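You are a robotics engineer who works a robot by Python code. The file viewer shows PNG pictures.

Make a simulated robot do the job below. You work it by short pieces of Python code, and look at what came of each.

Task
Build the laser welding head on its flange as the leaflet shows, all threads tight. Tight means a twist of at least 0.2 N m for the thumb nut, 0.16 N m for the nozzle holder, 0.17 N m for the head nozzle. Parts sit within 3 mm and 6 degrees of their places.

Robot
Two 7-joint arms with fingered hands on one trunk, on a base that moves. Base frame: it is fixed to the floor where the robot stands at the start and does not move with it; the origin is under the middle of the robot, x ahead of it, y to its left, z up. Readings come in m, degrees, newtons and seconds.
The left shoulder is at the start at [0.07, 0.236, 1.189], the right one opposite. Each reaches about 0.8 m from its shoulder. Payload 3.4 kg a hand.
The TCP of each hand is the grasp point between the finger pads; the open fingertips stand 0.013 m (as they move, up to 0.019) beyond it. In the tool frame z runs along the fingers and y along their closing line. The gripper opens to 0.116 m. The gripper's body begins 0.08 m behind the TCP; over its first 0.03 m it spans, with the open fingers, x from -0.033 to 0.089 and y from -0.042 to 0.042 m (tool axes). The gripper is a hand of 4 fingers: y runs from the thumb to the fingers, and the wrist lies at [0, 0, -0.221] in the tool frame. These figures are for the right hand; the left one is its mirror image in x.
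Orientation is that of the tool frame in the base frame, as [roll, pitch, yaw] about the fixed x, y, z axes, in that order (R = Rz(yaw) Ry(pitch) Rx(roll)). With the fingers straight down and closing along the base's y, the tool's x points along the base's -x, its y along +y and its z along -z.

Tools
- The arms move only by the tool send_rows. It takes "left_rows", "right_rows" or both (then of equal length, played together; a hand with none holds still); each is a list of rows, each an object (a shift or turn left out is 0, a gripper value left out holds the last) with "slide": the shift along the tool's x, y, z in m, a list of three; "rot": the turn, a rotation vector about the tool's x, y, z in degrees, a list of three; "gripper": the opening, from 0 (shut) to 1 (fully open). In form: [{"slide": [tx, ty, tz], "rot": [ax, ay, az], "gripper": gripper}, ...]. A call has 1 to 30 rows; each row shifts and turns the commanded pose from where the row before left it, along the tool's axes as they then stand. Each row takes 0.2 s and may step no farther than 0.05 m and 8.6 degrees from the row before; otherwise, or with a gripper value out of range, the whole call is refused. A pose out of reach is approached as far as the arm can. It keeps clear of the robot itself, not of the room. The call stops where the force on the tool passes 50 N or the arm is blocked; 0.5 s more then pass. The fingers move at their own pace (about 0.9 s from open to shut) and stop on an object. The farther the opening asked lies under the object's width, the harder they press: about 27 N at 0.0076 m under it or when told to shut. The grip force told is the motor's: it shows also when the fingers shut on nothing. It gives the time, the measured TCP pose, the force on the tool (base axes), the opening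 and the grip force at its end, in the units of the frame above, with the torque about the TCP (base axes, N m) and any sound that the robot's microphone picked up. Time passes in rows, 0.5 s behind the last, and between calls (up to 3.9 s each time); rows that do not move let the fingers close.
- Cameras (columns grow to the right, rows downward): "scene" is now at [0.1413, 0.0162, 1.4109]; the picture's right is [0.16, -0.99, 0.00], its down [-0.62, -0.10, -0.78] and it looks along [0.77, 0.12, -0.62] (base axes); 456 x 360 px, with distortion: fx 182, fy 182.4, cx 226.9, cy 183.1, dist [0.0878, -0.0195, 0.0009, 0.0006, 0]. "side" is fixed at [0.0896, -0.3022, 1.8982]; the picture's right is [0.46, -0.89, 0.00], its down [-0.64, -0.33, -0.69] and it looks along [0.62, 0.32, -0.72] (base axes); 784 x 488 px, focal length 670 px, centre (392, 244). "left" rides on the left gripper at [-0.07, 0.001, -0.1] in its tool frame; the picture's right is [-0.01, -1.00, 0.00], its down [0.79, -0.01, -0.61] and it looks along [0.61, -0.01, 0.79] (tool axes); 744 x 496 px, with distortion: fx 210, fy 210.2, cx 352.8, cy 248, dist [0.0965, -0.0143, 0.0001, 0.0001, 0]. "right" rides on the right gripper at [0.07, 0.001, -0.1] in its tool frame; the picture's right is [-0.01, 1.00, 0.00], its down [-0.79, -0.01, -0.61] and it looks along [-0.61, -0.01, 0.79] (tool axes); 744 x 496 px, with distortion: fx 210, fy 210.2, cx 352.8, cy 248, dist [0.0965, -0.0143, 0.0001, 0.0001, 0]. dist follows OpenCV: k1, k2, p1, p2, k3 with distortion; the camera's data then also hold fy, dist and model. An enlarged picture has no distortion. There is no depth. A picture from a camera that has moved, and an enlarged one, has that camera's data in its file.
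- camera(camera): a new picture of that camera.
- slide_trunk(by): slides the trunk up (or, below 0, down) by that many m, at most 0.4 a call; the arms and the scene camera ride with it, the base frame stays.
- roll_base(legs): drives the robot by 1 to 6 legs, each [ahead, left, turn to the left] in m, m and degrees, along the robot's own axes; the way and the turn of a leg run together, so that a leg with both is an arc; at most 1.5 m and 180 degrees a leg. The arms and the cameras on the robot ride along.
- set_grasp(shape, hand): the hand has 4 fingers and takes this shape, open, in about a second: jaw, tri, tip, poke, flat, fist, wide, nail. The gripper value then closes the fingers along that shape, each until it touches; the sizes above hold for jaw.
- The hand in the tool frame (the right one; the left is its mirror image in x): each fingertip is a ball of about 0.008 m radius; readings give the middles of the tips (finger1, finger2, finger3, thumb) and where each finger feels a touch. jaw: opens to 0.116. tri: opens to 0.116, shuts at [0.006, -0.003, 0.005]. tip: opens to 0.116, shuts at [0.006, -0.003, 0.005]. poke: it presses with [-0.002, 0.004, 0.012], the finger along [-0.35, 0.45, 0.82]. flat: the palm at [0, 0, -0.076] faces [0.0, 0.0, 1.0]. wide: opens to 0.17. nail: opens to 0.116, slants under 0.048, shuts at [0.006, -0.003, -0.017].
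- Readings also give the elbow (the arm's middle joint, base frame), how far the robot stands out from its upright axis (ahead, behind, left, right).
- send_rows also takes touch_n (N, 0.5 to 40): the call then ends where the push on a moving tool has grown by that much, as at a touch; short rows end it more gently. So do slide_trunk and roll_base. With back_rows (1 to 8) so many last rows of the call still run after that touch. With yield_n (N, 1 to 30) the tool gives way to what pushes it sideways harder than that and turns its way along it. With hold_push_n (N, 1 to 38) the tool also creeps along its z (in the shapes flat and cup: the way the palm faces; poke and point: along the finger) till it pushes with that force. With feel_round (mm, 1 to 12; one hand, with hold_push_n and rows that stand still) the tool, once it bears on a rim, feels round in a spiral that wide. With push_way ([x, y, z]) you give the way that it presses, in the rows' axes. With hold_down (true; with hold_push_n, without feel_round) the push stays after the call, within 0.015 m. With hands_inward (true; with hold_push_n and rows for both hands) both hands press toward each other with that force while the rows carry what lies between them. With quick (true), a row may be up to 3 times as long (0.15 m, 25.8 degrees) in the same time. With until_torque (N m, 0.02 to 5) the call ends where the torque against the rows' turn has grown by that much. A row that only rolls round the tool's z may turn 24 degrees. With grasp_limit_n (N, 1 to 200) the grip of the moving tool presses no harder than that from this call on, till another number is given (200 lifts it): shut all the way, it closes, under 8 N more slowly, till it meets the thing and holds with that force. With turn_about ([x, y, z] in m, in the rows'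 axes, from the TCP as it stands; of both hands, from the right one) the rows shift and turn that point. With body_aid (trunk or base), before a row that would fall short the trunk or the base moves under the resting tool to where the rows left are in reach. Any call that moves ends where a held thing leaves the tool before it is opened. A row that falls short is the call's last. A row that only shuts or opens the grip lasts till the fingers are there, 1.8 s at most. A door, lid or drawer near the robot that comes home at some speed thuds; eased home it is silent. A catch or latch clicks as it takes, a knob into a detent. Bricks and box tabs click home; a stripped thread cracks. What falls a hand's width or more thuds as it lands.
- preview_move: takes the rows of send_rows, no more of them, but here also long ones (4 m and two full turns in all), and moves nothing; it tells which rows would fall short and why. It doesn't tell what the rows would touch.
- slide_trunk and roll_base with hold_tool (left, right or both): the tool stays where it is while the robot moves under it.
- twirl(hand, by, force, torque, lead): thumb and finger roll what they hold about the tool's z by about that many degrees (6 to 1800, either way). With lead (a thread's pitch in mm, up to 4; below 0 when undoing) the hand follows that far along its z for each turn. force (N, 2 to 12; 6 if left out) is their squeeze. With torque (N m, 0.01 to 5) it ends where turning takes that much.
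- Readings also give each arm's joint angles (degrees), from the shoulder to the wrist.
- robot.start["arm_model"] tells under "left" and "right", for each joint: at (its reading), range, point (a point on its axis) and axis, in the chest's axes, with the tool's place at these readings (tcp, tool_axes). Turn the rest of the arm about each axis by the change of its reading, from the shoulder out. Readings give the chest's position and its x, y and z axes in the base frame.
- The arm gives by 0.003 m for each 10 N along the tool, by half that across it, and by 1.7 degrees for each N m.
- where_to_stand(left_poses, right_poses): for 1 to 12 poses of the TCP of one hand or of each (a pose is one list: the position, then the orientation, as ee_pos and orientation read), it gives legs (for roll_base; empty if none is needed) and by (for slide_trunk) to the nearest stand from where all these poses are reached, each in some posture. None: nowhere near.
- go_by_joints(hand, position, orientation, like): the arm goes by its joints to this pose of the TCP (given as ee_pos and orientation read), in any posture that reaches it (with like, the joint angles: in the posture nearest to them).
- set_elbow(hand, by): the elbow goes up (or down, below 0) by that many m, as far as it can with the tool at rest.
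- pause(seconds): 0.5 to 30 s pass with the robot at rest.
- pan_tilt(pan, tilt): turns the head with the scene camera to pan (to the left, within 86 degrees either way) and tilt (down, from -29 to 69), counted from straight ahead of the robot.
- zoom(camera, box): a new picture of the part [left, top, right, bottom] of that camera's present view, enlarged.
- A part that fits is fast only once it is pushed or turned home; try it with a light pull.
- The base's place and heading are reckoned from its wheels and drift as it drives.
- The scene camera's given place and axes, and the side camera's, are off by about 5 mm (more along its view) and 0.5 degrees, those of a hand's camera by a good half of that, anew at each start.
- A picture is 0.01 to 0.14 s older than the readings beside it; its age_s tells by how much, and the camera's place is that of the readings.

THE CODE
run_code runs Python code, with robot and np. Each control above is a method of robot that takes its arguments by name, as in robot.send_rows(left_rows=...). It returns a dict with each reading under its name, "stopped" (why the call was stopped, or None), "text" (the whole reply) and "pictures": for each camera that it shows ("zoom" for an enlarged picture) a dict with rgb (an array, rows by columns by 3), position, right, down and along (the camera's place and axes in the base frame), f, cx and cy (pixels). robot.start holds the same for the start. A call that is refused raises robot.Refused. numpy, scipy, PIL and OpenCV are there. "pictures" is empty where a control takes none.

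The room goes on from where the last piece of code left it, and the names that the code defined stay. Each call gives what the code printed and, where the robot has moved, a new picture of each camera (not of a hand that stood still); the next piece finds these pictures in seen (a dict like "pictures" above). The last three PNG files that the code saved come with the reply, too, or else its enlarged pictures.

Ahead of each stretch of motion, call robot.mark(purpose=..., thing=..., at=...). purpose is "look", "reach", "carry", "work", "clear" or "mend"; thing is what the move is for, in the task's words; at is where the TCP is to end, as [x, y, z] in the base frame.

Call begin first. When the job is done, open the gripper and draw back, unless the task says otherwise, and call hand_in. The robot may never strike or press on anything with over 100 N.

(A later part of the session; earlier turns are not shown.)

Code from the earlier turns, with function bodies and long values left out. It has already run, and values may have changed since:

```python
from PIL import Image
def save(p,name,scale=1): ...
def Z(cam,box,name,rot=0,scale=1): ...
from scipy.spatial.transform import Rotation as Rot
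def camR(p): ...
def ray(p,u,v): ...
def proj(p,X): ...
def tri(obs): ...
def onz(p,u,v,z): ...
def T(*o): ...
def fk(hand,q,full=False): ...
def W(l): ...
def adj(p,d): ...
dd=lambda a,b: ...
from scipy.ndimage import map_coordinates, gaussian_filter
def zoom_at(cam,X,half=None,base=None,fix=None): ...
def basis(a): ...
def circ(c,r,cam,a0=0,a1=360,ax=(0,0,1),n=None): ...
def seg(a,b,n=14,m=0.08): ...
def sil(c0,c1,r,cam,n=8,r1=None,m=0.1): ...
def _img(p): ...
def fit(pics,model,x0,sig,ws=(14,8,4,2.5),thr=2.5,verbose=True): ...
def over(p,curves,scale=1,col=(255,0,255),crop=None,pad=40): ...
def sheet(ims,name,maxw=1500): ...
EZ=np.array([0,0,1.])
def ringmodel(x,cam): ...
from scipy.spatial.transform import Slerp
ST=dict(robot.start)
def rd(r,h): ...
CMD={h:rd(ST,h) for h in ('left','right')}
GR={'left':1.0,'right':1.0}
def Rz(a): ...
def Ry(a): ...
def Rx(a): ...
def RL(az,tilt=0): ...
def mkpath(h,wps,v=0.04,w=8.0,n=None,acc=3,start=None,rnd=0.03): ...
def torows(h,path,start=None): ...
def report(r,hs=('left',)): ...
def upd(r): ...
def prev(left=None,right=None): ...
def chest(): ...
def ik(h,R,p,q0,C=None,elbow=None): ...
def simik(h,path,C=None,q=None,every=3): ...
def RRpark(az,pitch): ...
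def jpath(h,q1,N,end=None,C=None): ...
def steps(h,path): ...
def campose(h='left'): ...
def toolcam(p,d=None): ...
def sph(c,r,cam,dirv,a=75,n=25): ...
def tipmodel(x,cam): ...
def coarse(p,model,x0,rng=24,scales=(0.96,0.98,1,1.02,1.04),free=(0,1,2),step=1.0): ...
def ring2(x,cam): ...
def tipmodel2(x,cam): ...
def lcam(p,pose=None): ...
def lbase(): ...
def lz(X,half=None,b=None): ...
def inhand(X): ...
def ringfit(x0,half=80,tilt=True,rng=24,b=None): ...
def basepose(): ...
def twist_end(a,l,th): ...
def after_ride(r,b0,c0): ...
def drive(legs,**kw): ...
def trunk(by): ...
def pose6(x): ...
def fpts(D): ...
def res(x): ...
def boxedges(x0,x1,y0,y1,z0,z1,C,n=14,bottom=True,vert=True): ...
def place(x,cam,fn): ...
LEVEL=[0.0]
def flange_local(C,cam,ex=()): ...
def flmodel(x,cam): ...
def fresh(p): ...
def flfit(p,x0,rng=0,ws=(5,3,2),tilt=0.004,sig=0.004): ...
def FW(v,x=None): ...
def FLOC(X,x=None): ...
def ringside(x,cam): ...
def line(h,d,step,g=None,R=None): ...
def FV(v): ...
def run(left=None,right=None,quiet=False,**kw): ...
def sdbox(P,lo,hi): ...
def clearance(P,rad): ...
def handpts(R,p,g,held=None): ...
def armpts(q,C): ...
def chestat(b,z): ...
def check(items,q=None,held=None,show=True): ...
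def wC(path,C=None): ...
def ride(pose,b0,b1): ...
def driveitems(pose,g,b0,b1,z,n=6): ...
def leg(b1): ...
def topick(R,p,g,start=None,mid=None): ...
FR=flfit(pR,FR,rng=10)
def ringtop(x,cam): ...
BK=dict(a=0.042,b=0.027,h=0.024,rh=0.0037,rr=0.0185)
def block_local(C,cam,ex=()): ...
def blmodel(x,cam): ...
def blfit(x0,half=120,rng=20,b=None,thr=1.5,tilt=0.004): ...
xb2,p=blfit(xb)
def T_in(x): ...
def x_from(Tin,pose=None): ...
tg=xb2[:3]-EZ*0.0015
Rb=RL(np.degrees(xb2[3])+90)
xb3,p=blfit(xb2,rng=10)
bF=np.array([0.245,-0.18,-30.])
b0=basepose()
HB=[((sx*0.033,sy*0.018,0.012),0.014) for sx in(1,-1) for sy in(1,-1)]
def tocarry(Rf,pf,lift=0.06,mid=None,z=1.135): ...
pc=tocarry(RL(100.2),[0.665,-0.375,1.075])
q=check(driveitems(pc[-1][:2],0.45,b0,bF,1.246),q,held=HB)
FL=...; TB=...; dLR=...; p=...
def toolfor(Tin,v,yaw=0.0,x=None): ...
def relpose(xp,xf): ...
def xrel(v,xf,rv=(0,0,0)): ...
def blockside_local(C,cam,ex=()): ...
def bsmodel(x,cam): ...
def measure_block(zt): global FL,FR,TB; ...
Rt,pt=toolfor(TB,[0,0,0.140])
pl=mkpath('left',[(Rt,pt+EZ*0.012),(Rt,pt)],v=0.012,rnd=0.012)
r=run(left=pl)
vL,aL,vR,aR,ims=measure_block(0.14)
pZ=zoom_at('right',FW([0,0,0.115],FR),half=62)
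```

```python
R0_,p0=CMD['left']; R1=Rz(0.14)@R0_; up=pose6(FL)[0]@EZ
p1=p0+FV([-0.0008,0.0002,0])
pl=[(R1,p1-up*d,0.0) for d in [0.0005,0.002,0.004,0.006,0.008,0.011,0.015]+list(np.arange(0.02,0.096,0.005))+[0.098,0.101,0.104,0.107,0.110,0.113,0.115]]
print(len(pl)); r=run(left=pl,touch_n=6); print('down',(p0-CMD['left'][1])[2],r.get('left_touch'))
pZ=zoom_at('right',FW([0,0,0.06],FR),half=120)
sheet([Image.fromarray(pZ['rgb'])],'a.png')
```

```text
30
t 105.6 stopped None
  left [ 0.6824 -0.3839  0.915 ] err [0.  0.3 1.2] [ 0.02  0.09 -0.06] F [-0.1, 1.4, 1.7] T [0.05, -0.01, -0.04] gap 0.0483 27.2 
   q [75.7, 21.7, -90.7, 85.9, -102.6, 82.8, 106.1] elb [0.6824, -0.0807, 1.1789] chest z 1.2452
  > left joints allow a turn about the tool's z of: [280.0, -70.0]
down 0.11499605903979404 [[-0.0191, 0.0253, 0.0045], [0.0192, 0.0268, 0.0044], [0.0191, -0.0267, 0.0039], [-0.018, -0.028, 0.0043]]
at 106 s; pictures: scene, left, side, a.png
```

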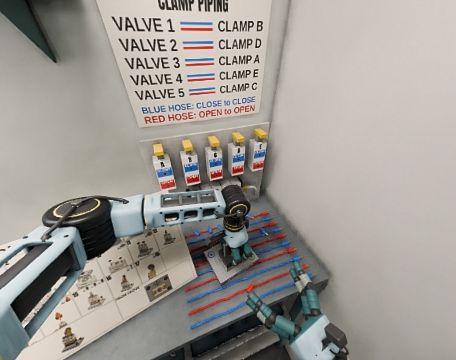

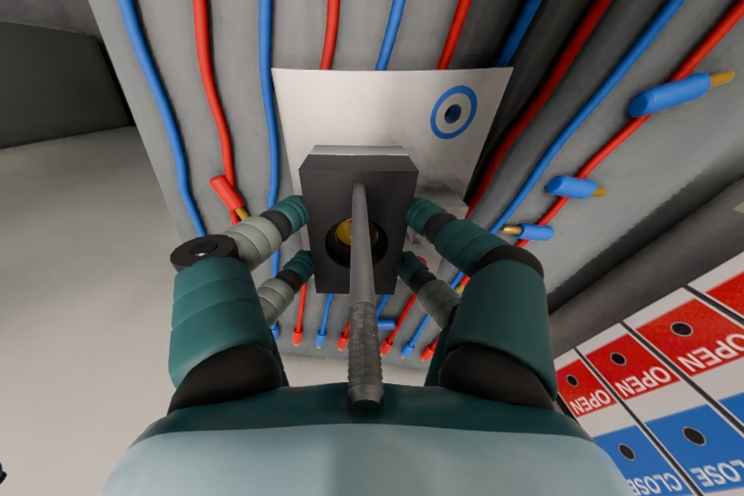

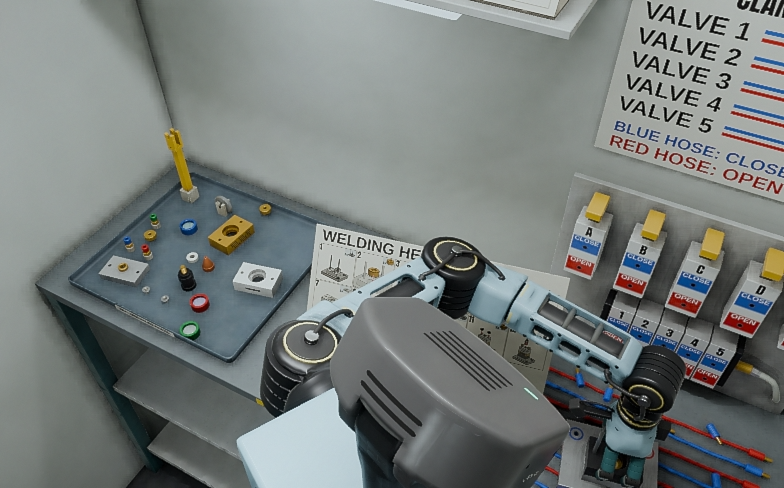

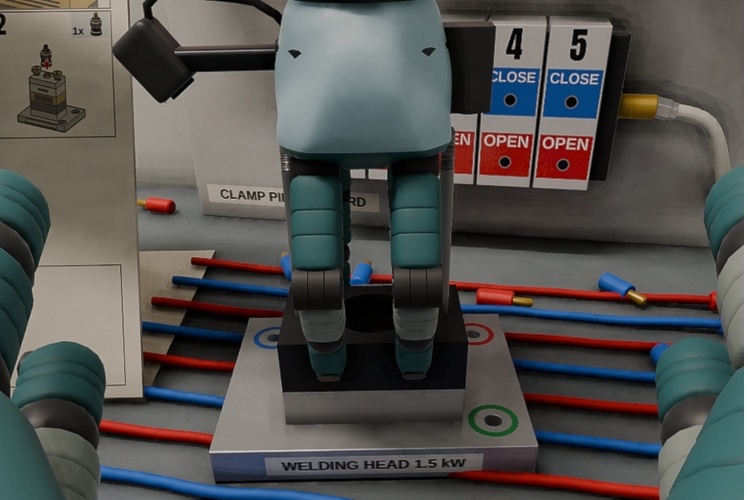

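```python
def stackcheck(zt,tag='',half=75,h=None):
    global FR
    pR=zoom_at('right',FW([0,0,zt*0.5],FR),half=half); FR=flfit(pR,FR,rng=8)
    x=fit([fresh(pR)],bsmodel,xrel([0,0,zt],FR),[.0004,.002,.002,.01,.01,.01],ws=(5,3,2),thr=1.5); print(tag,'top in flange',*relpose(x,FR))
    return over(pR,bsmodel(x,pR),crop=True,pad=80)
def leave(gopen,gnext,Rn=None,zup=0.125,rise=None):
    R0_,p0=CMD['left']; Rn=R0_ if Rn is None else Rn; zt=FL[2]+zup
    pre=[(R0_,p0,gopen)]
    w=[(R0_,np.r_[p0[:2],max(zt+0.02,p0[2]+0.04)],gopen),(Rn,np.array([0.635,-0.28,max(1.105,zt+0.05)]),gnext)]
    GR0=GR['left']; GR['left']=gopen; pa=mkpath('left',w,v=0.035); GR['left']=GR0
    return pre+pa
def goT(bT,Rpick,ppre,g,mid=None,go=True):
    b0=basepose(); q=check(driveitems(CMD['left'],GR['left'],b0,bT,ST['chest position'][2]))
    r=drive([leg(bT)])
    pb=topick(Rpick,np.array(ppre),g,mid=mid); check(wC(pb))
    return pb
robot.mark(purpose='clear',thing='black block (step 3)',at=[0.635,-0.28,1.105])
pa=leave(0.56,0.30,RL(100)); check(wC(pa)); r=run(left=pa)
LEVEL[0]=0.024; im=stackcheck(0.024,'black')
bT=np.array([0.245,0.15,-30.])
robot.mark(purpose='reach',thing='blue lens (step 4)',at=[0.82,0.588,0.872])
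pb=goT(bT,RL(100),[0.818,0.586,0.92],0.30,mid=[0.71,0.33,1.12])
sheet([im],'a.png')
```

```text
n 12 ik err 0.0 dq 7 qmin [  76.   22.  -91.   85. -103.   83.  105.] qmax [ 91.  42. -76. 118. -82. 103. 117.] end [ 91.  42. -76. 118. -82. 103. 117.] 
   {'hand-bench': (0.047, 0), 'hand-stack': (-0.021, 0)}
t 109.5 stopped None
  left [ 0.6365 -0.28    1.1051] err [1.5 0.  0.1] [ 0.12 -0.08  0.1 ] F [0.2, -1.1, -0.7] T [0.0, 0.03, -0.01] gap 0.0354 0.1 
   q [90.4, 41.2, -75.1, 118.0, -82.6, 103.3, 118.3] elb [0.6996, 0.0125, 1.2533] chest z 1.2451
  > left joints allow a turn about the tool's z of: [290.0, -50.0]
  fit: inl 234/288 med 0.24 px
  flange [ 685.9002 -381.1813  890.4821] [10.6183 -0.0317 -0.2003]
  fit: inl 99/130 med 0.27 px
black top in flange [-2.3128 -0.4748 26.0154] [ 0.0367 -2.0386 -0.122 ]
n 6 ik err 0.0 dq 1 qmin [ 90.  41. -75. 117. -83. 103. 117.] qmax [ 90.  41. -75. 117. -83. 103. 117.] end [ 90.  41. -75. 117. -83. 103. 117.] 
   {}
t 112.3 stopped None
  left [0.6341 0.0528 1.1056] err [0. 0. 0.] [0.1  0.02 0.02] F [0.5, 0.7, 0.4] T [-0.02, 0.01, 0.01] gap 0.0354 0.0 
   q [90.4, 41.1, -75.1, 117.9, -82.6, 103.3, 118.3] elb [0.6946, 0.3444, 1.2544] chest z 1.2462
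  base [0.2439, 0.1469, -30.1] out [0.452, 0.263, 0.461, 0.466] [0.2444, 0.147, 1.2462] -30.09
n 20 ik err 0.0 dq 9 qmin [  79.   44. -102.   75.  -88.   69.   12.] qmax [ 92. 113. -67. 131. -73. 108. 117.] end [  79.  102. -102.   75.  -81.   69.   12.] 
   {'hand-leaflet': (0.045, 5), 'hand-yellowarm': (0.019, 19)}
at 112 s; pictures: scene, right, left, side, a.png
```

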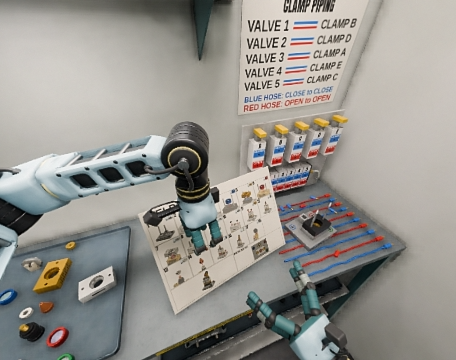

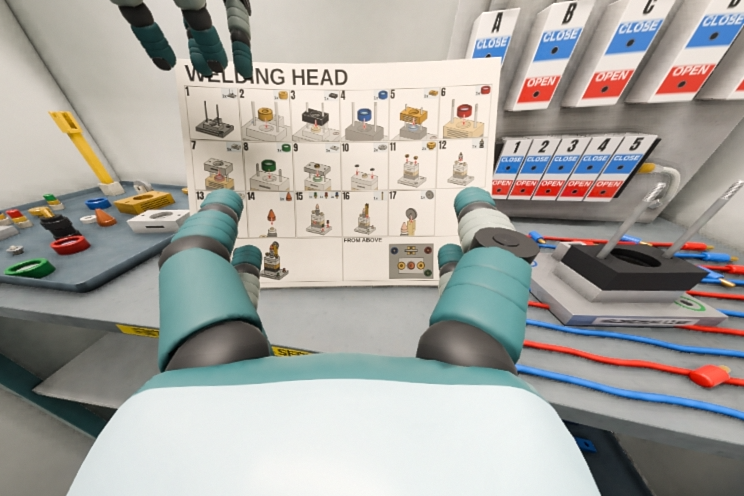

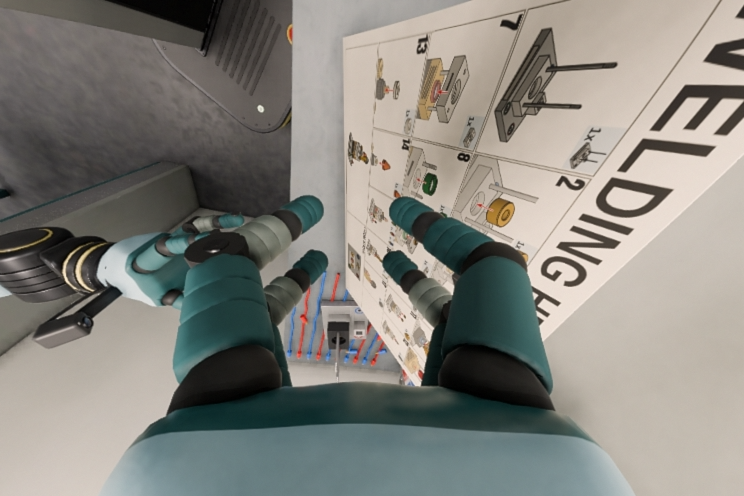

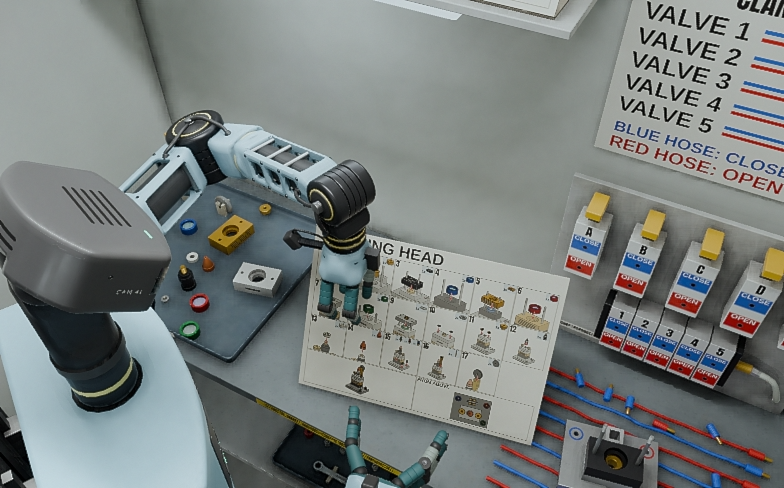

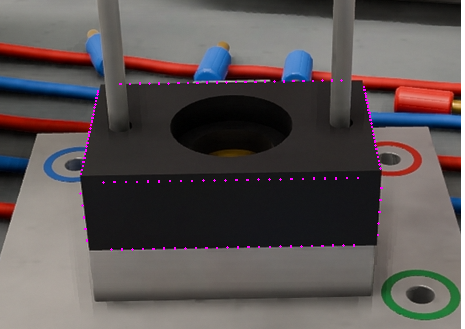

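```python
pR2=zoom_at('right',FW([0,0,0.0],FR),half=110); save(pR2,'b.png',1.3)
import glob
fs=sorted(glob.glob('*zoom.png')); print(fs[-6:])
b=campose('right')
pW=zoom_at('right',np.array([0.76,0.36,0.87]),half=62,base=b)
sheet([Image.fromarray(pW['rgb'])],'a.png')
```

```text
[]
at 112 s; pictures: b.png, a.png
```

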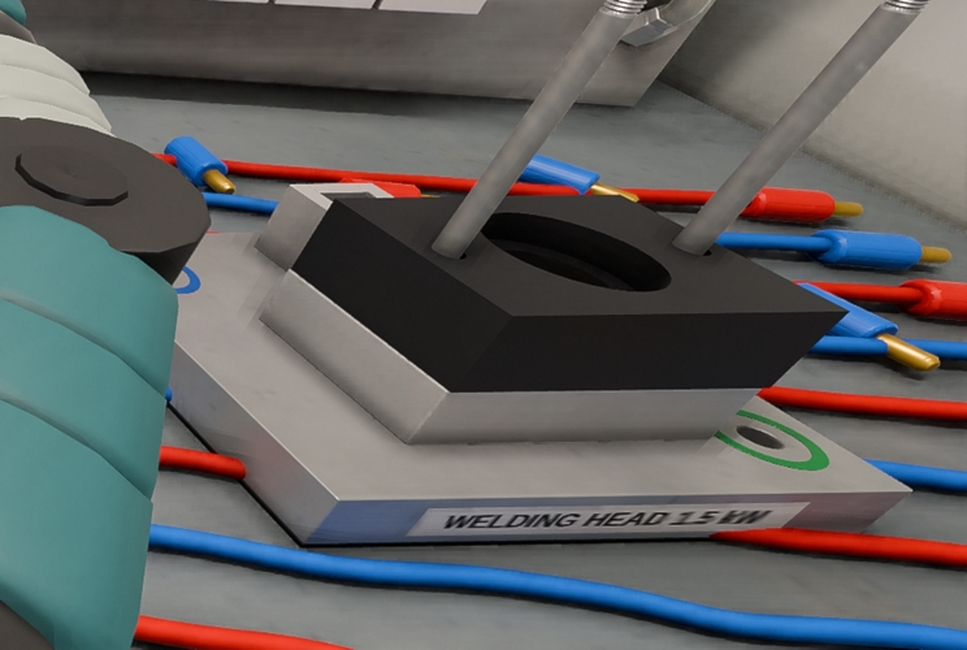

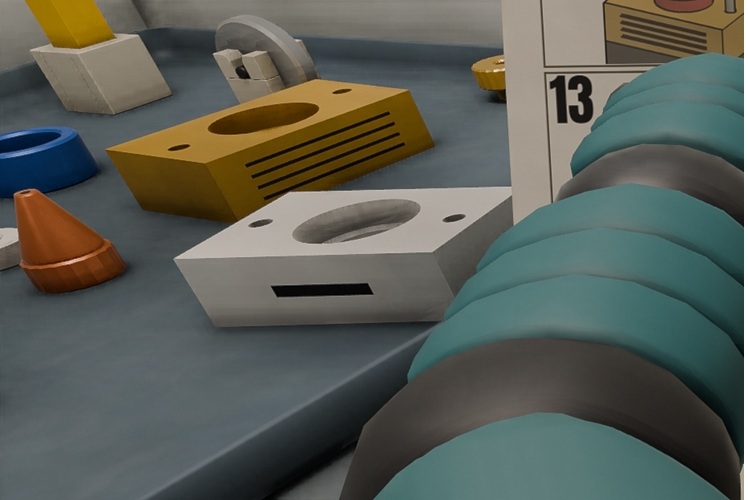

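```python
xf=flfit(pR2,FR,rng=24)
def bs2(C,cam,ex=()): return boxedges(-BK['b'],BK['b'],-BK['a'],BK['a'],-ex[0],0,C,n=24)
m=lambda x,cam:place(x,cam,bs2)
x=fit([fresh(pR2)],m,np.r_[xrel([0,0,0.026],xf),0.026],[.0005,.0005,.002,.005,.002,.002,.002],ws=(6,4,2),thr=1.0); print(relpose(x,xf),x[6])
im1=over(pR2,m(x,pR2),crop=True)
r=run(left=pb)
def lens(x,cam):
    c=x[:3];R,h,ri,ch=x[3:7]; ax=EZ if len(x)<9 else np.array([x[7],x[8],1.])/np.linalg.norm([x[7],x[8],1.])
    return ring2(x,cam)
b=lbase(); p=lz([0.82,0.588,0.871],half=80,b=b)
x0=np.r_[0.82,0.588,0.873,0.018,0.018,0.013,0.001,0,0]; x=coarse(p,ring2,x0,rng=40,step=1.5)
xl=fit([p],ring2,x,[.004,.004,.004,0,.002,.001,.0003,.005,.005],ws=(6,4,2.5,2)); print(xl*1000)
sheet([im1,over(p,ring2(xl,p))],'a.png')
```

```text
fit: inl 149/288 med 0.28 px
  flange [ 684.7325 -381.3614  890.8685] [10.6795 -0.1282 -0.1061]
  fit: inl 152/159 med 0.08 px
(array([ 0.1176, -1.3698, 25.6058]), array([ 0.059 ,  0.0377, -0.1376])) 0.025854333044855824
t 117.6 stopped None
  left [0.8189 0.5847 0.9202] err [ 0.9 -1.3  0.2] [ 0.  -0.   0.1] F [0.2, 0.1, -0.7] T [-0.02, 0.0, 0.02] gap 0.0356 0.1 
   q [77.3, 102.7, -99.3, 77.1, -82.1, 69.4, 12.9] elb [0.5315, 0.5693, 1.245] chest z 1.2424
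  > left joints allow a turn about the tool's z of: [180.0, -160.0]
  fit: inl 201/203 med 0.12 px
[822.4303 586.0282 872.0214  18.      17.8996  12.9816   0.9803  -2.7455   1.7394]
at 118 s; pictures: scene, left, side, a.png
```

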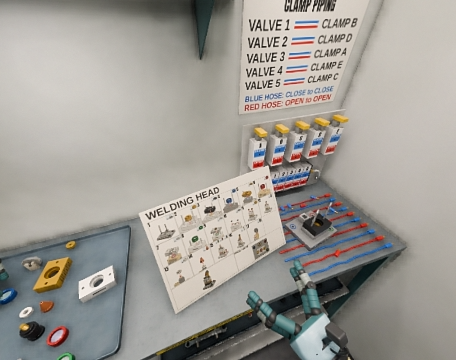

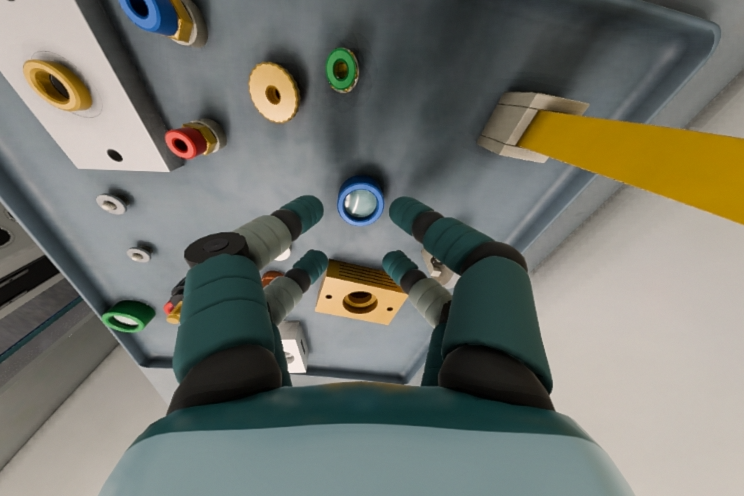

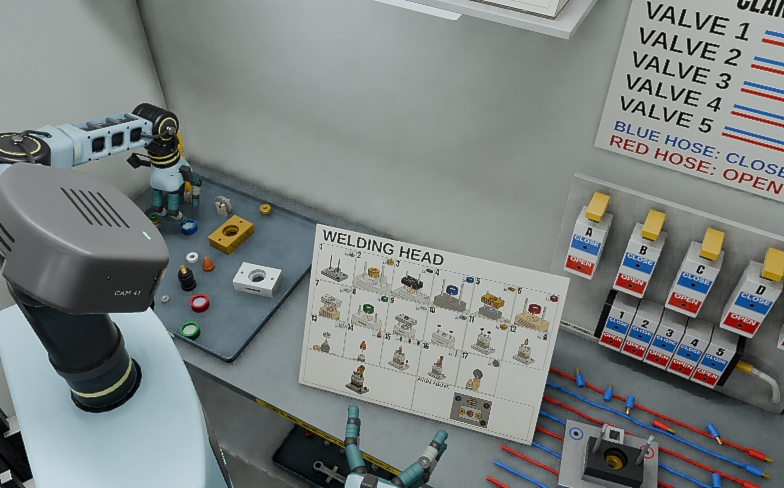

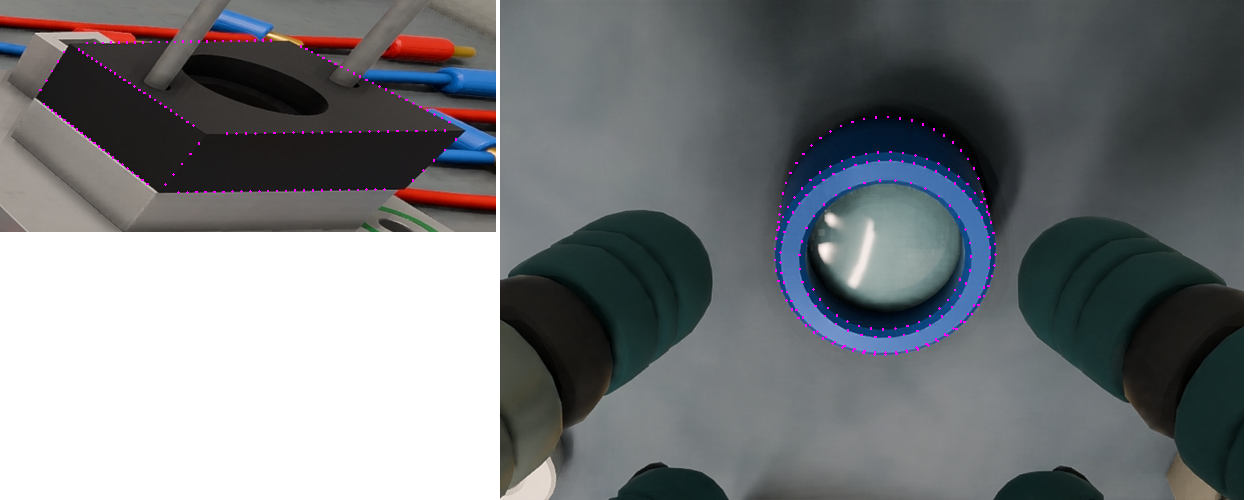

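```python
BK['h']=0.026; LEVEL[0]=0.026
def ringfit(x0,half=80,tilt=True,rng=24,b=None,model=None):
    model=model or ring2
    p=lz(x0[:3],half=half,b=b); x0=np.r_[x0[:7],x0[7:9] if len(x0)>=9 else (0,0)]
    x=coarse(p,model,x0,rng=rng) if rng else x0; t=0.05 if tilt else 0.003
    x=fit([p],model,x,[0.004,0.004,0.004,0,0,0,0,t,t],ws=(5,3,2)); print('  ring',x[:3]*1000,'tilt',np.degrees(x[7:9]),'in hand',inhand(x[:3])*1000); return x,p
def pickring(xl,name,force=16,dz=0.001):
    R=CMD['left'][0]; tg=xl[:3]-EZ*dz
    robot.mark(purpose='reach',thing=name,at=[float(a) for a in tg])
    r=run(left=mkpath('left',[(R,tg+EZ*0.02),(R,tg)],v=0.012,rnd=0.012),quiet=True)
    x,p=ringfit(xl,tilt=False,rng=14); tg2=x[:3]-EZ*dz
    if np.linalg.norm(tg2-tg)>0.004: print('OFF',tg2-tg); return x,p,False
    r=run(left=[(R,tg2,GR['left']-0.05),(R,tg2,0.0)],grasp_limit_n=force); print(r['left_fingertips'],r.get('left_touch'))
    x,p=ringfit(x,rng=10); return x,p,True
xl[3:7]=[0.018,0.018,0.013,0.001]
xl2,p,ok=pickring(xl,'blue lens (step 4)')
sheet([over(p,ring2(xl2,p))],'a.png')
```

```text
fit: inl 198/203 med 0.23 px
  ring [822.4334 586.3825 872.6222] tilt [-0.2305 -0.001 ] in hand [-0.3484 -0.0645 -1.6008]
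t 121.7 stopped None
  left [0.8224 0.585  0.8713] err [-0.  -1.4 -0.3] [ 0.  -0.   0.1] F [0.6, -0.3, 0.3] T [0.01, 0.0, 0.01] gap 0.0118 11.3 
   q [73.4, 96.8, -105.6, 71.1, -76.4, 60.5, 10.5] elb [0.5524, 0.5575, 1.2381] chest z 1.2424
  > left joints allow a turn about the tool's z of: [180.0, -160.0]
[[-0.0192, 0.009, 0.0017], [0.0194, 0.016, 0.0041], [0.0191, -0.0136, 0.0029], [-0.0202, -0.0052, 0.0017]] [[-0.0149, 0.0075, 0.0056], [0.014, 0.0123, 0.0039], [0.0157, -0.0106, 0.0031], [-0.016, -0.0036, 0.003]]
  fit: inl 36/203 med 0.83 px
  ring [823.0786 584.8418 871.8579] tilt [-1.1274 -0.8104] in hand [ 1.6294 -0.3679 -0.2357]
at 122 s; pictures: scene, left, side, a.png
```

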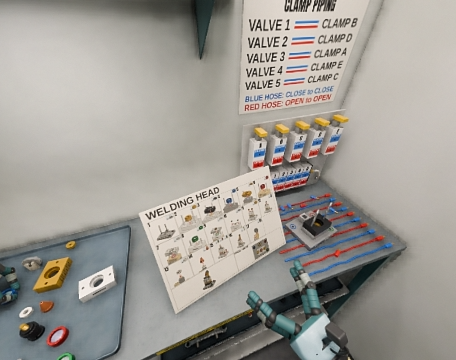

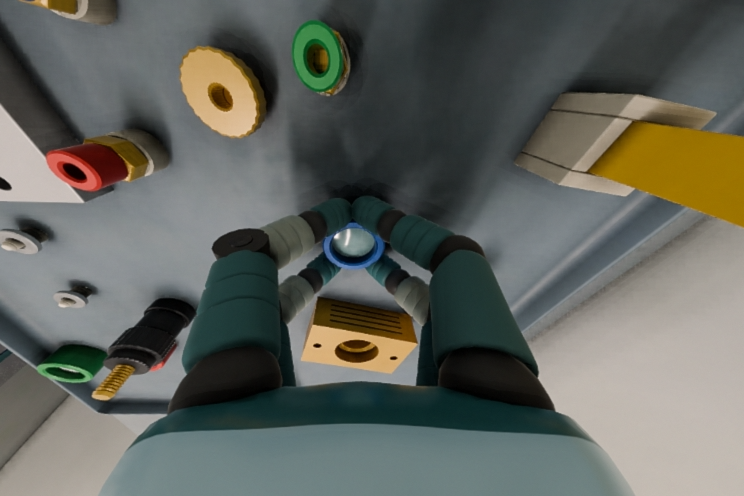

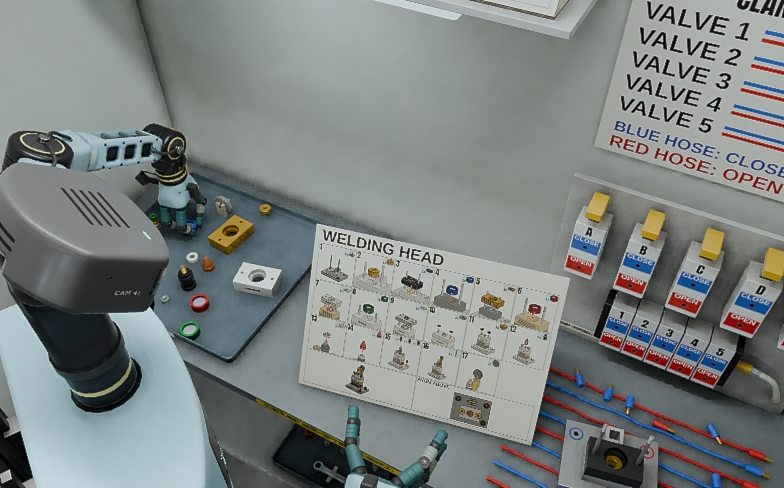

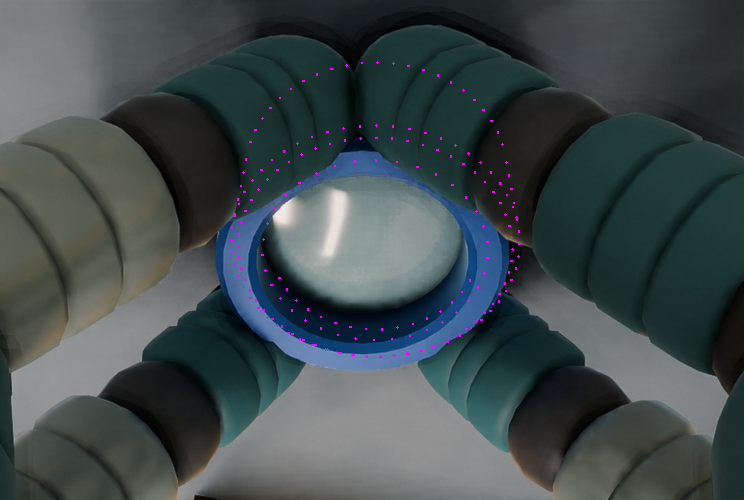

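```python
def ringfar(x,cam):
    c=x[:3];R,h,ri,ch=x[3:7]; ax=np.array([x[7],x[8],1.])/np.linalg.norm([x[7],x[8],1.])
    return [circ(c,R-ch,cam,75,285,ax),circ(c-ax*ch,R,cam,75,130,ax),circ(c-ax*ch,R,cam,230,285,ax),circ(c,ri+ch,cam,60,300,ax,n=40),circ(c-ax*ch,ri,cam,100,260,ax,n=24)]
best=[]
for tl in (-0.2,-0.1,0,0.1,0.2):
    x0=xl2.copy(); x0[7:]=tl*np.array([np.cos(np.radians(100)),np.sin(np.radians(100))])
    x=coarse(p,ringfar,x0,rng=24,scales=(0.97,1,1.03,1.06)); x=fit([p],ringfar,x,[.004,.004,.004,0,0,0,0,.2,.2],ws=(6,4,2.5,2)); print(tl,x[:3]*1000,np.degrees(x[7:]),inhand(x[:3])*1000); best.append(x)
q=zoom_at('right',xl2[:3],half=62); s_=zoom_at('scene',xl2[:3]); d_=zoom_at('side',xl2[:3])
sheet([over(p,ringfar(best[2],p),crop=True),Image.fromarray(q['rgb']).crop((150,100,600,400)),Image.fromarray(d_['rgb']).crop((200,100,600,400))],'a.png')
```

```text
fit: inl 107/117 med 0.17 px
-0.2 [821.5526 584.5476 874.6435] [ 0.9399 -0.7289] [ 1.654   1.1861 -3.0212]
  fit: inl 107/117 med 0.17 px
-0.1 [821.5524 584.5481 874.6435] [ 0.939  -0.7272] [ 1.6536  1.1862 -3.0213]
  fit: inl 108/117 med 0.17 px
0 [821.553  584.5492 874.6453] [ 0.9529 -0.7316] [ 1.6526  1.1853 -3.0231]
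  fit: inl 107/117 med 0.17 px
0.1 [821.5519 584.5506 874.6447] [ 0.9375 -0.7191] [ 1.651   1.1862 -3.0225]
  fit: inl 107/117 med 0.17 px
0.2 [821.5518 584.5509 874.6447] [ 0.9367 -0.7178] [ 1.6507  1.1862 -3.0225]
at 122 s; pictures: a.png
```

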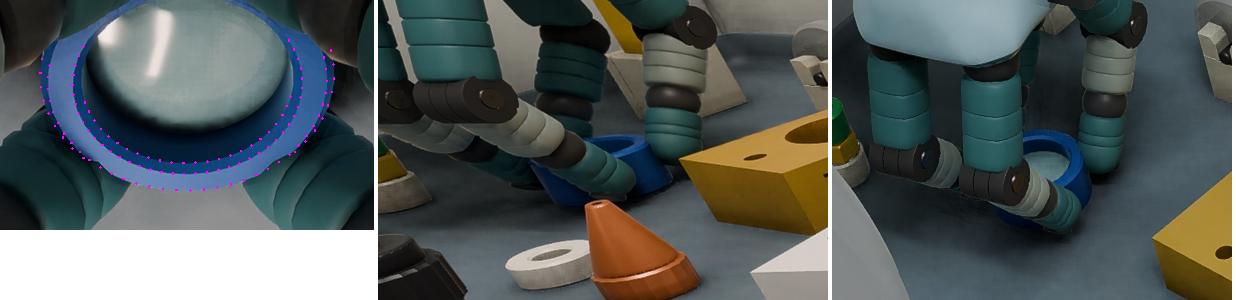

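```python
xl3=best[2]
def ring_in(x):
    R,t=CMD['left']; ax=np.array([x[7],x[8],1.]);ax/=np.linalg.norm(ax); return R.T@ax,R.T@(x[:3]-t),np.array(x[3:7])
def ring_x(RI,pose=None):
    R,t=pose or CMD['left']; ax=R@RI[0]; return np.r_[t+R@RI[1],RI[2],ax[:2]/ax[2]]
RI=ring_in(xl3)
robot.mark(purpose='carry',thing='blue lens (step 4)',at=[0.683,-0.384,0.93])
HR=[((0,0,0.006),0.02)]
pc=tocarry(RL(100.2),[0.668,-0.378,1.06],lift=0.07,mid=[0.71,0.34,1.12]); q=check(wC(pc),held=HR); q=check(driveitems(pc[-1][:2],0.1,basepose(),bF,1.246),q,held=HR)
r=run(left=pc); print(r['left_fingertips'],r.get('left_touch'))
x,p=ringfit(ring_x(RI),model=ringfar,rng=14); RI=ring_in(x)
sheet([over(p,ringfar(x,p),0.7)],'a.png')
```

```text
n 24 ik err 0.0 dq 9 qmin [  74.   21. -104.   71.  -92.   63.   11.] qmax [ 92. 112. -64. 131. -72. 110. 112.] end [ 88.  21. -81.  91. -92.  99. 109.] 
   {'hand-leaflet': (0.047, 23), 'hand-bench': (0.004, 0), 'hand-yellowarm': (0.022, 0)}
n 6 ik err 0.0 dq 1 qmin [ 87.  22. -81.  91. -92.  98. 109.] qmax [ 87.  22. -81.  91. -92.  98. 109.] end [ 87.  22. -81.  91. -92.  98. 109.] 
   {'hand-leaflet': (0.045, 0), 'hand-stack': (0.03, 5)}
t 128.1 stopped None
  left [ 0.6675 -0.0527  1.0609] err [ 0.9 -0.9  0.9] [ 0. -0.  0.] F [-0.8, -0.4, -0.1] T [-0.01, 0.01, -0.03] gap 0.0118 11.3 
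   q [88.0, 21.9, -81.8, 91.8, -91.8, 97.4, 109.8] elb [0.6893, 0.2495, 1.2458] chest z 1.2493
  > left joints allow a turn about the tool's z of: [280.0, -60.0]
[[-0.0196, 0.0078, 0.0005], [0.0197, 0.0126, 0.0018], [0.0191, -0.0169, 0.0042], [-0.0202, -0.0012, -0.0004]] [[-0.0154, 0.0049, 0.0011], [0.0142, 0.0098, 0.0029], [0.0159, -0.0128, 0.0028], [-0.0166, 0.0, 0.0066]]
  fit: inl 51/117 med 0.65 px
  ring [ 667.7697  -54.7751 1061.4193] tilt [-3.1123 -0.0035] in hand [ 3.1048 -0.6821 -1.4193]
at 128 s; pictures: scene, left, side, a.png
```

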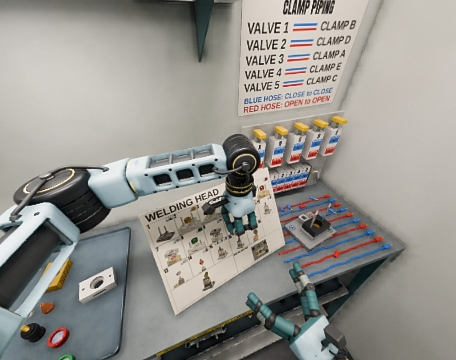

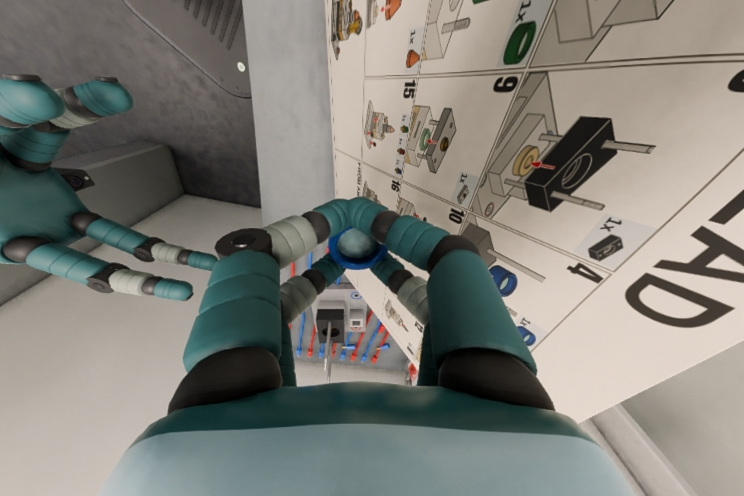

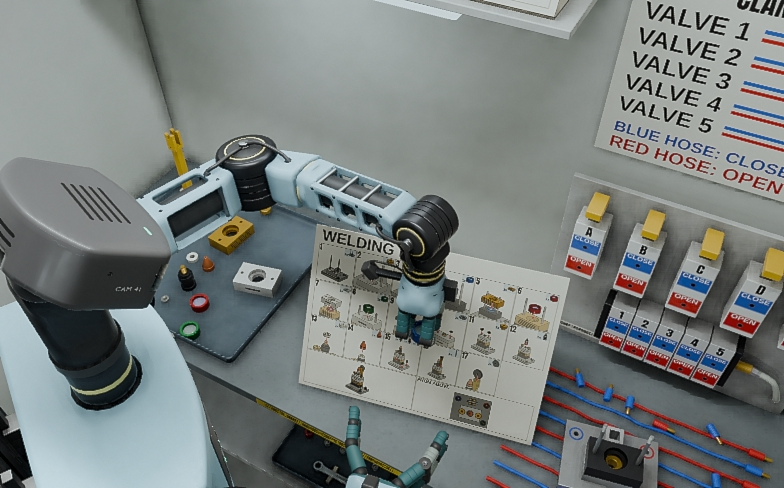

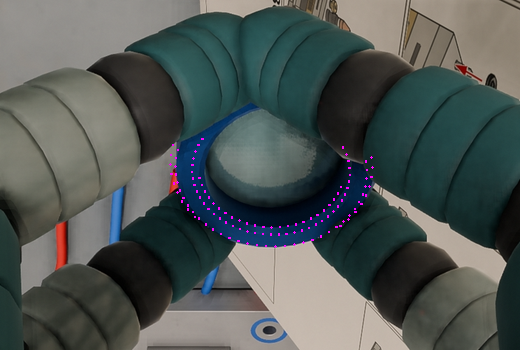

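```python
best=[]
for tl in (-0.3,-0.15,0,0.15):
  for t2 in (-0.15,0.15):
    x0=x.copy(); x0[7:]=Rz(100)[:2,:2]@np.array([tl,t2])
    y=coarse(p,ringfar,x0,rng=20,scales=(0.97,1,1.03)); y=fit([p],ringfar,y,[.004,.004,.004,0,0,0,0,.3,.3],ws=(6,4,2.5,2),thr=1.2); print(tl,t2,np.degrees(y[7:]),inhand(y[:3])*1000); best.append(y)
q=zoom_at('right',x[:3],half=62); s_=zoom_at('scene',x[:3])
sheet([Image.fromarray(p['rgb']).point(lambda v:min(255,v*2)),Image.fromarray(q['rgb'])],'a.png')
```

```text
fit: inl 52/117 med 0.70 px
-0.3 -0.15 [ 13.7427 -15.8823] [ 2.8301 -1.6086  1.6184]
  fit: inl 52/117 med 0.56 px
-0.3 0.15 [ -3.7282 -18.3559] [ 4.9882 -0.5399 -1.9235]
  fit: inl 95/117 med 0.18 px
-0.15 -0.15 [4.5728 2.7227] [ 1.2249 -2.2266 -3.1181]
  fit: inl 57/117 med 0.52 px
-0.15 0.15 [-5.7312 -1.0384] [ 4.5635 -0.4219  0.1453]
  fit: inl 95/117 med 0.17 px
0 -0.15 [4.5339 2.7608] [ 1.2223 -2.2223 -3.1128]
  fit: inl 69/117 med 0.63 px
0 0.15 [-4.7133  5.3696] [ 2.3625 -0.6922 -0.9467]
  fit: inl 91/117 med 0.16 px
0.15 -0.15 [4.5808 2.8809] [ 1.1717 -2.2189 -3.1461]
  fit: inl 58/117 med 0.65 px
0.15 0.15 [-8.4764  1.9885] [4.3004 0.0085 0.6635]
at 128 s; pictures: a.png
```

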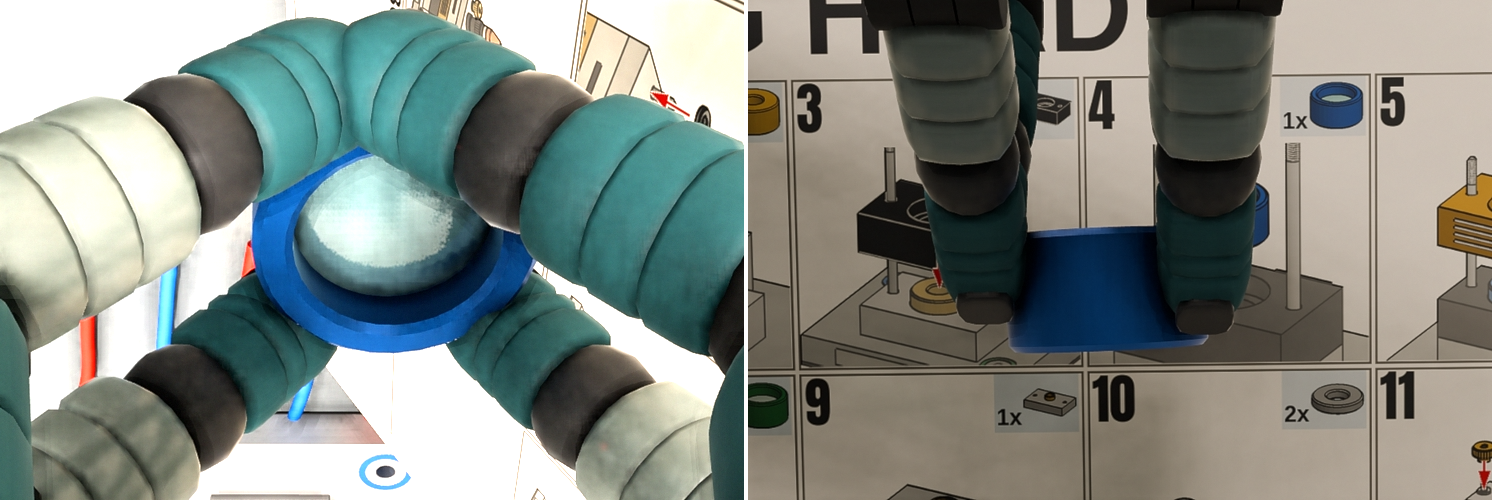

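```python
RI=ring_in(best[4])
r=drive([leg(bF)]); print(r['left_fingertips'],r.get('left_touch'))
def stack_local(C,cam,ex=()):
    o=flange_local(C,cam); z=LEVEL[0]
    if z>0:
        o+=boxedges(-.027,.027,-.042,.042,z-0.026,z,C,n=16,bottom=False,vert=False)
        if TOPREC[0]: o.append(circ((0,0,z),0.0184,cam,0,352,n=45))
    return o
TOPREC=[True]
def flmodel(x,cam): return place(x,cam,stack_local)
def ringfit2(RI,model=ringfar,half=80,b=None,thr=1.2):
    x0=ring_x(RI); p=lz(x0[:3],half=half,b=b); res_=[]
    for d in ((0,0),(0.08,0),(-0.08,0),(0,0.08),(0,-0.08)):
        x=x0.copy(); x[7:]+=d; x=coarse(p,model,x,rng=16,scales=(0.98,1,1.02))
        y=fit([p],model,x,[.004,.004,.004,0,0,0,0,.3,.3],ws=(5,3,2),thr=thr,verbose=False); res_.append((score(p,model(y,p)),y))
        if d==(0,0) and res_[0][0]>0.75: break
    sc,y=max(res_,key=lambda a:a[0]); print('  ring score %.2f'%sc,'tilt',np.degrees(y[7:]),'in hand',inhand(y[:3])*1000); return y,p
def score(p,cs,thr=1.2):
    g=_img(p); uv=[proj(p,c) for c in cs]; tg=np.vstack([np.gradient(q,axis=0) for q in uv]); uv=np.vstack(uv)
    nn=np.c_[-tg[:,1],tg[:,0]]; nn/=np.linalg.norm(nn,axis=1)[:,None]+1e-12; s_=np.arange(-3.5,3.6,0.5)
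    Q=uv[:,None,:]+s_[None,:,None]*nn[:,None,:]; pr=np.stack([map_coordinates(g[i],[Q[...,1]-0.5,Q[...,0]-0.5],order=1,mode='nearest') for i in range(3)])
    gr=np.linalg.norm(pr[...,2:]-pr[...,:-2],axis=0)/np.sqrt(3); j=gr.argmax(1)
    return float(((abs(s_[1:-1][j])<=1.01)&(gr.max(1)>thr)).mean())
def locate(zc=0.025):
    global FL,FR
    pR=zoom_at('right',FW([0,0,zc],FR),half=85); FR=flfit(pR,FR,rng=30)
    b=lbase(); pL=lz(FW([0,0.01,LEVEL[0]*0.7]),half=120,b=b); FL=flfit(pL,FR+dLR,rng=24); return pR,pL,b
dLR=FL-FR; print(dLR)
pR,pL,b=locate()
y,p=ringfit2(RI,b=b); RI=ring_in(y)
sheet([over(pL,flmodel(FL,pL)),over(p,ringfar(y,p))],'a.png')
```

```text
t 130.7 stopped None
  left [ 0.6652 -0.3837  1.0603] err [0. 0. 0.] [0.1  0.02 0.02] F [-0.4, -0.4, -0.4] T [0.01, -0.02, 0.02] gap 0.0118 11.5 
   q [87.9, 21.9, -81.8, 91.9, -91.8, 97.5, 109.8] elb [0.6864, -0.0785, 1.2453] chest z 1.2509
  base [0.2422, -0.179, -30.3] out [0.53, 0.263, 0.374, 0.466] [0.2438, -0.1833, 1.2509] -30.13
[[-0.0196, 0.0078, 0.0005], [0.0197, 0.0126, 0.0018], [0.0188, -0.0169, 0.0031], [-0.0202, -0.0012, -0.0004]] [[-0.0162, 0.005, 0.0013], [0.0137, 0.0099, 0.0026], [0.0158, -0.0125, 0.0027], [-0.0172, 0.0001, 0.0064]]
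[-0.0026 -0.0038  0.001  -0.0051 -0.0035 -0.0037]
  fit: inl 328/397 med 0.34 px
  flange [ 686.0427 -384.1791  890.3089] [10.7306  0.0808 -0.1492]
  fit: inl 264/397 med 0.21 px
  flange [ 684.5693 -389.7963  890.8506] [10.6345  0.2032 -0.6047]
  ring score 0.73 tilt [4.3669 1.8539] in hand [ 1.5096 -2.186  -2.9807]
at 131 s; pictures: scene, right, left, side, a.png
```

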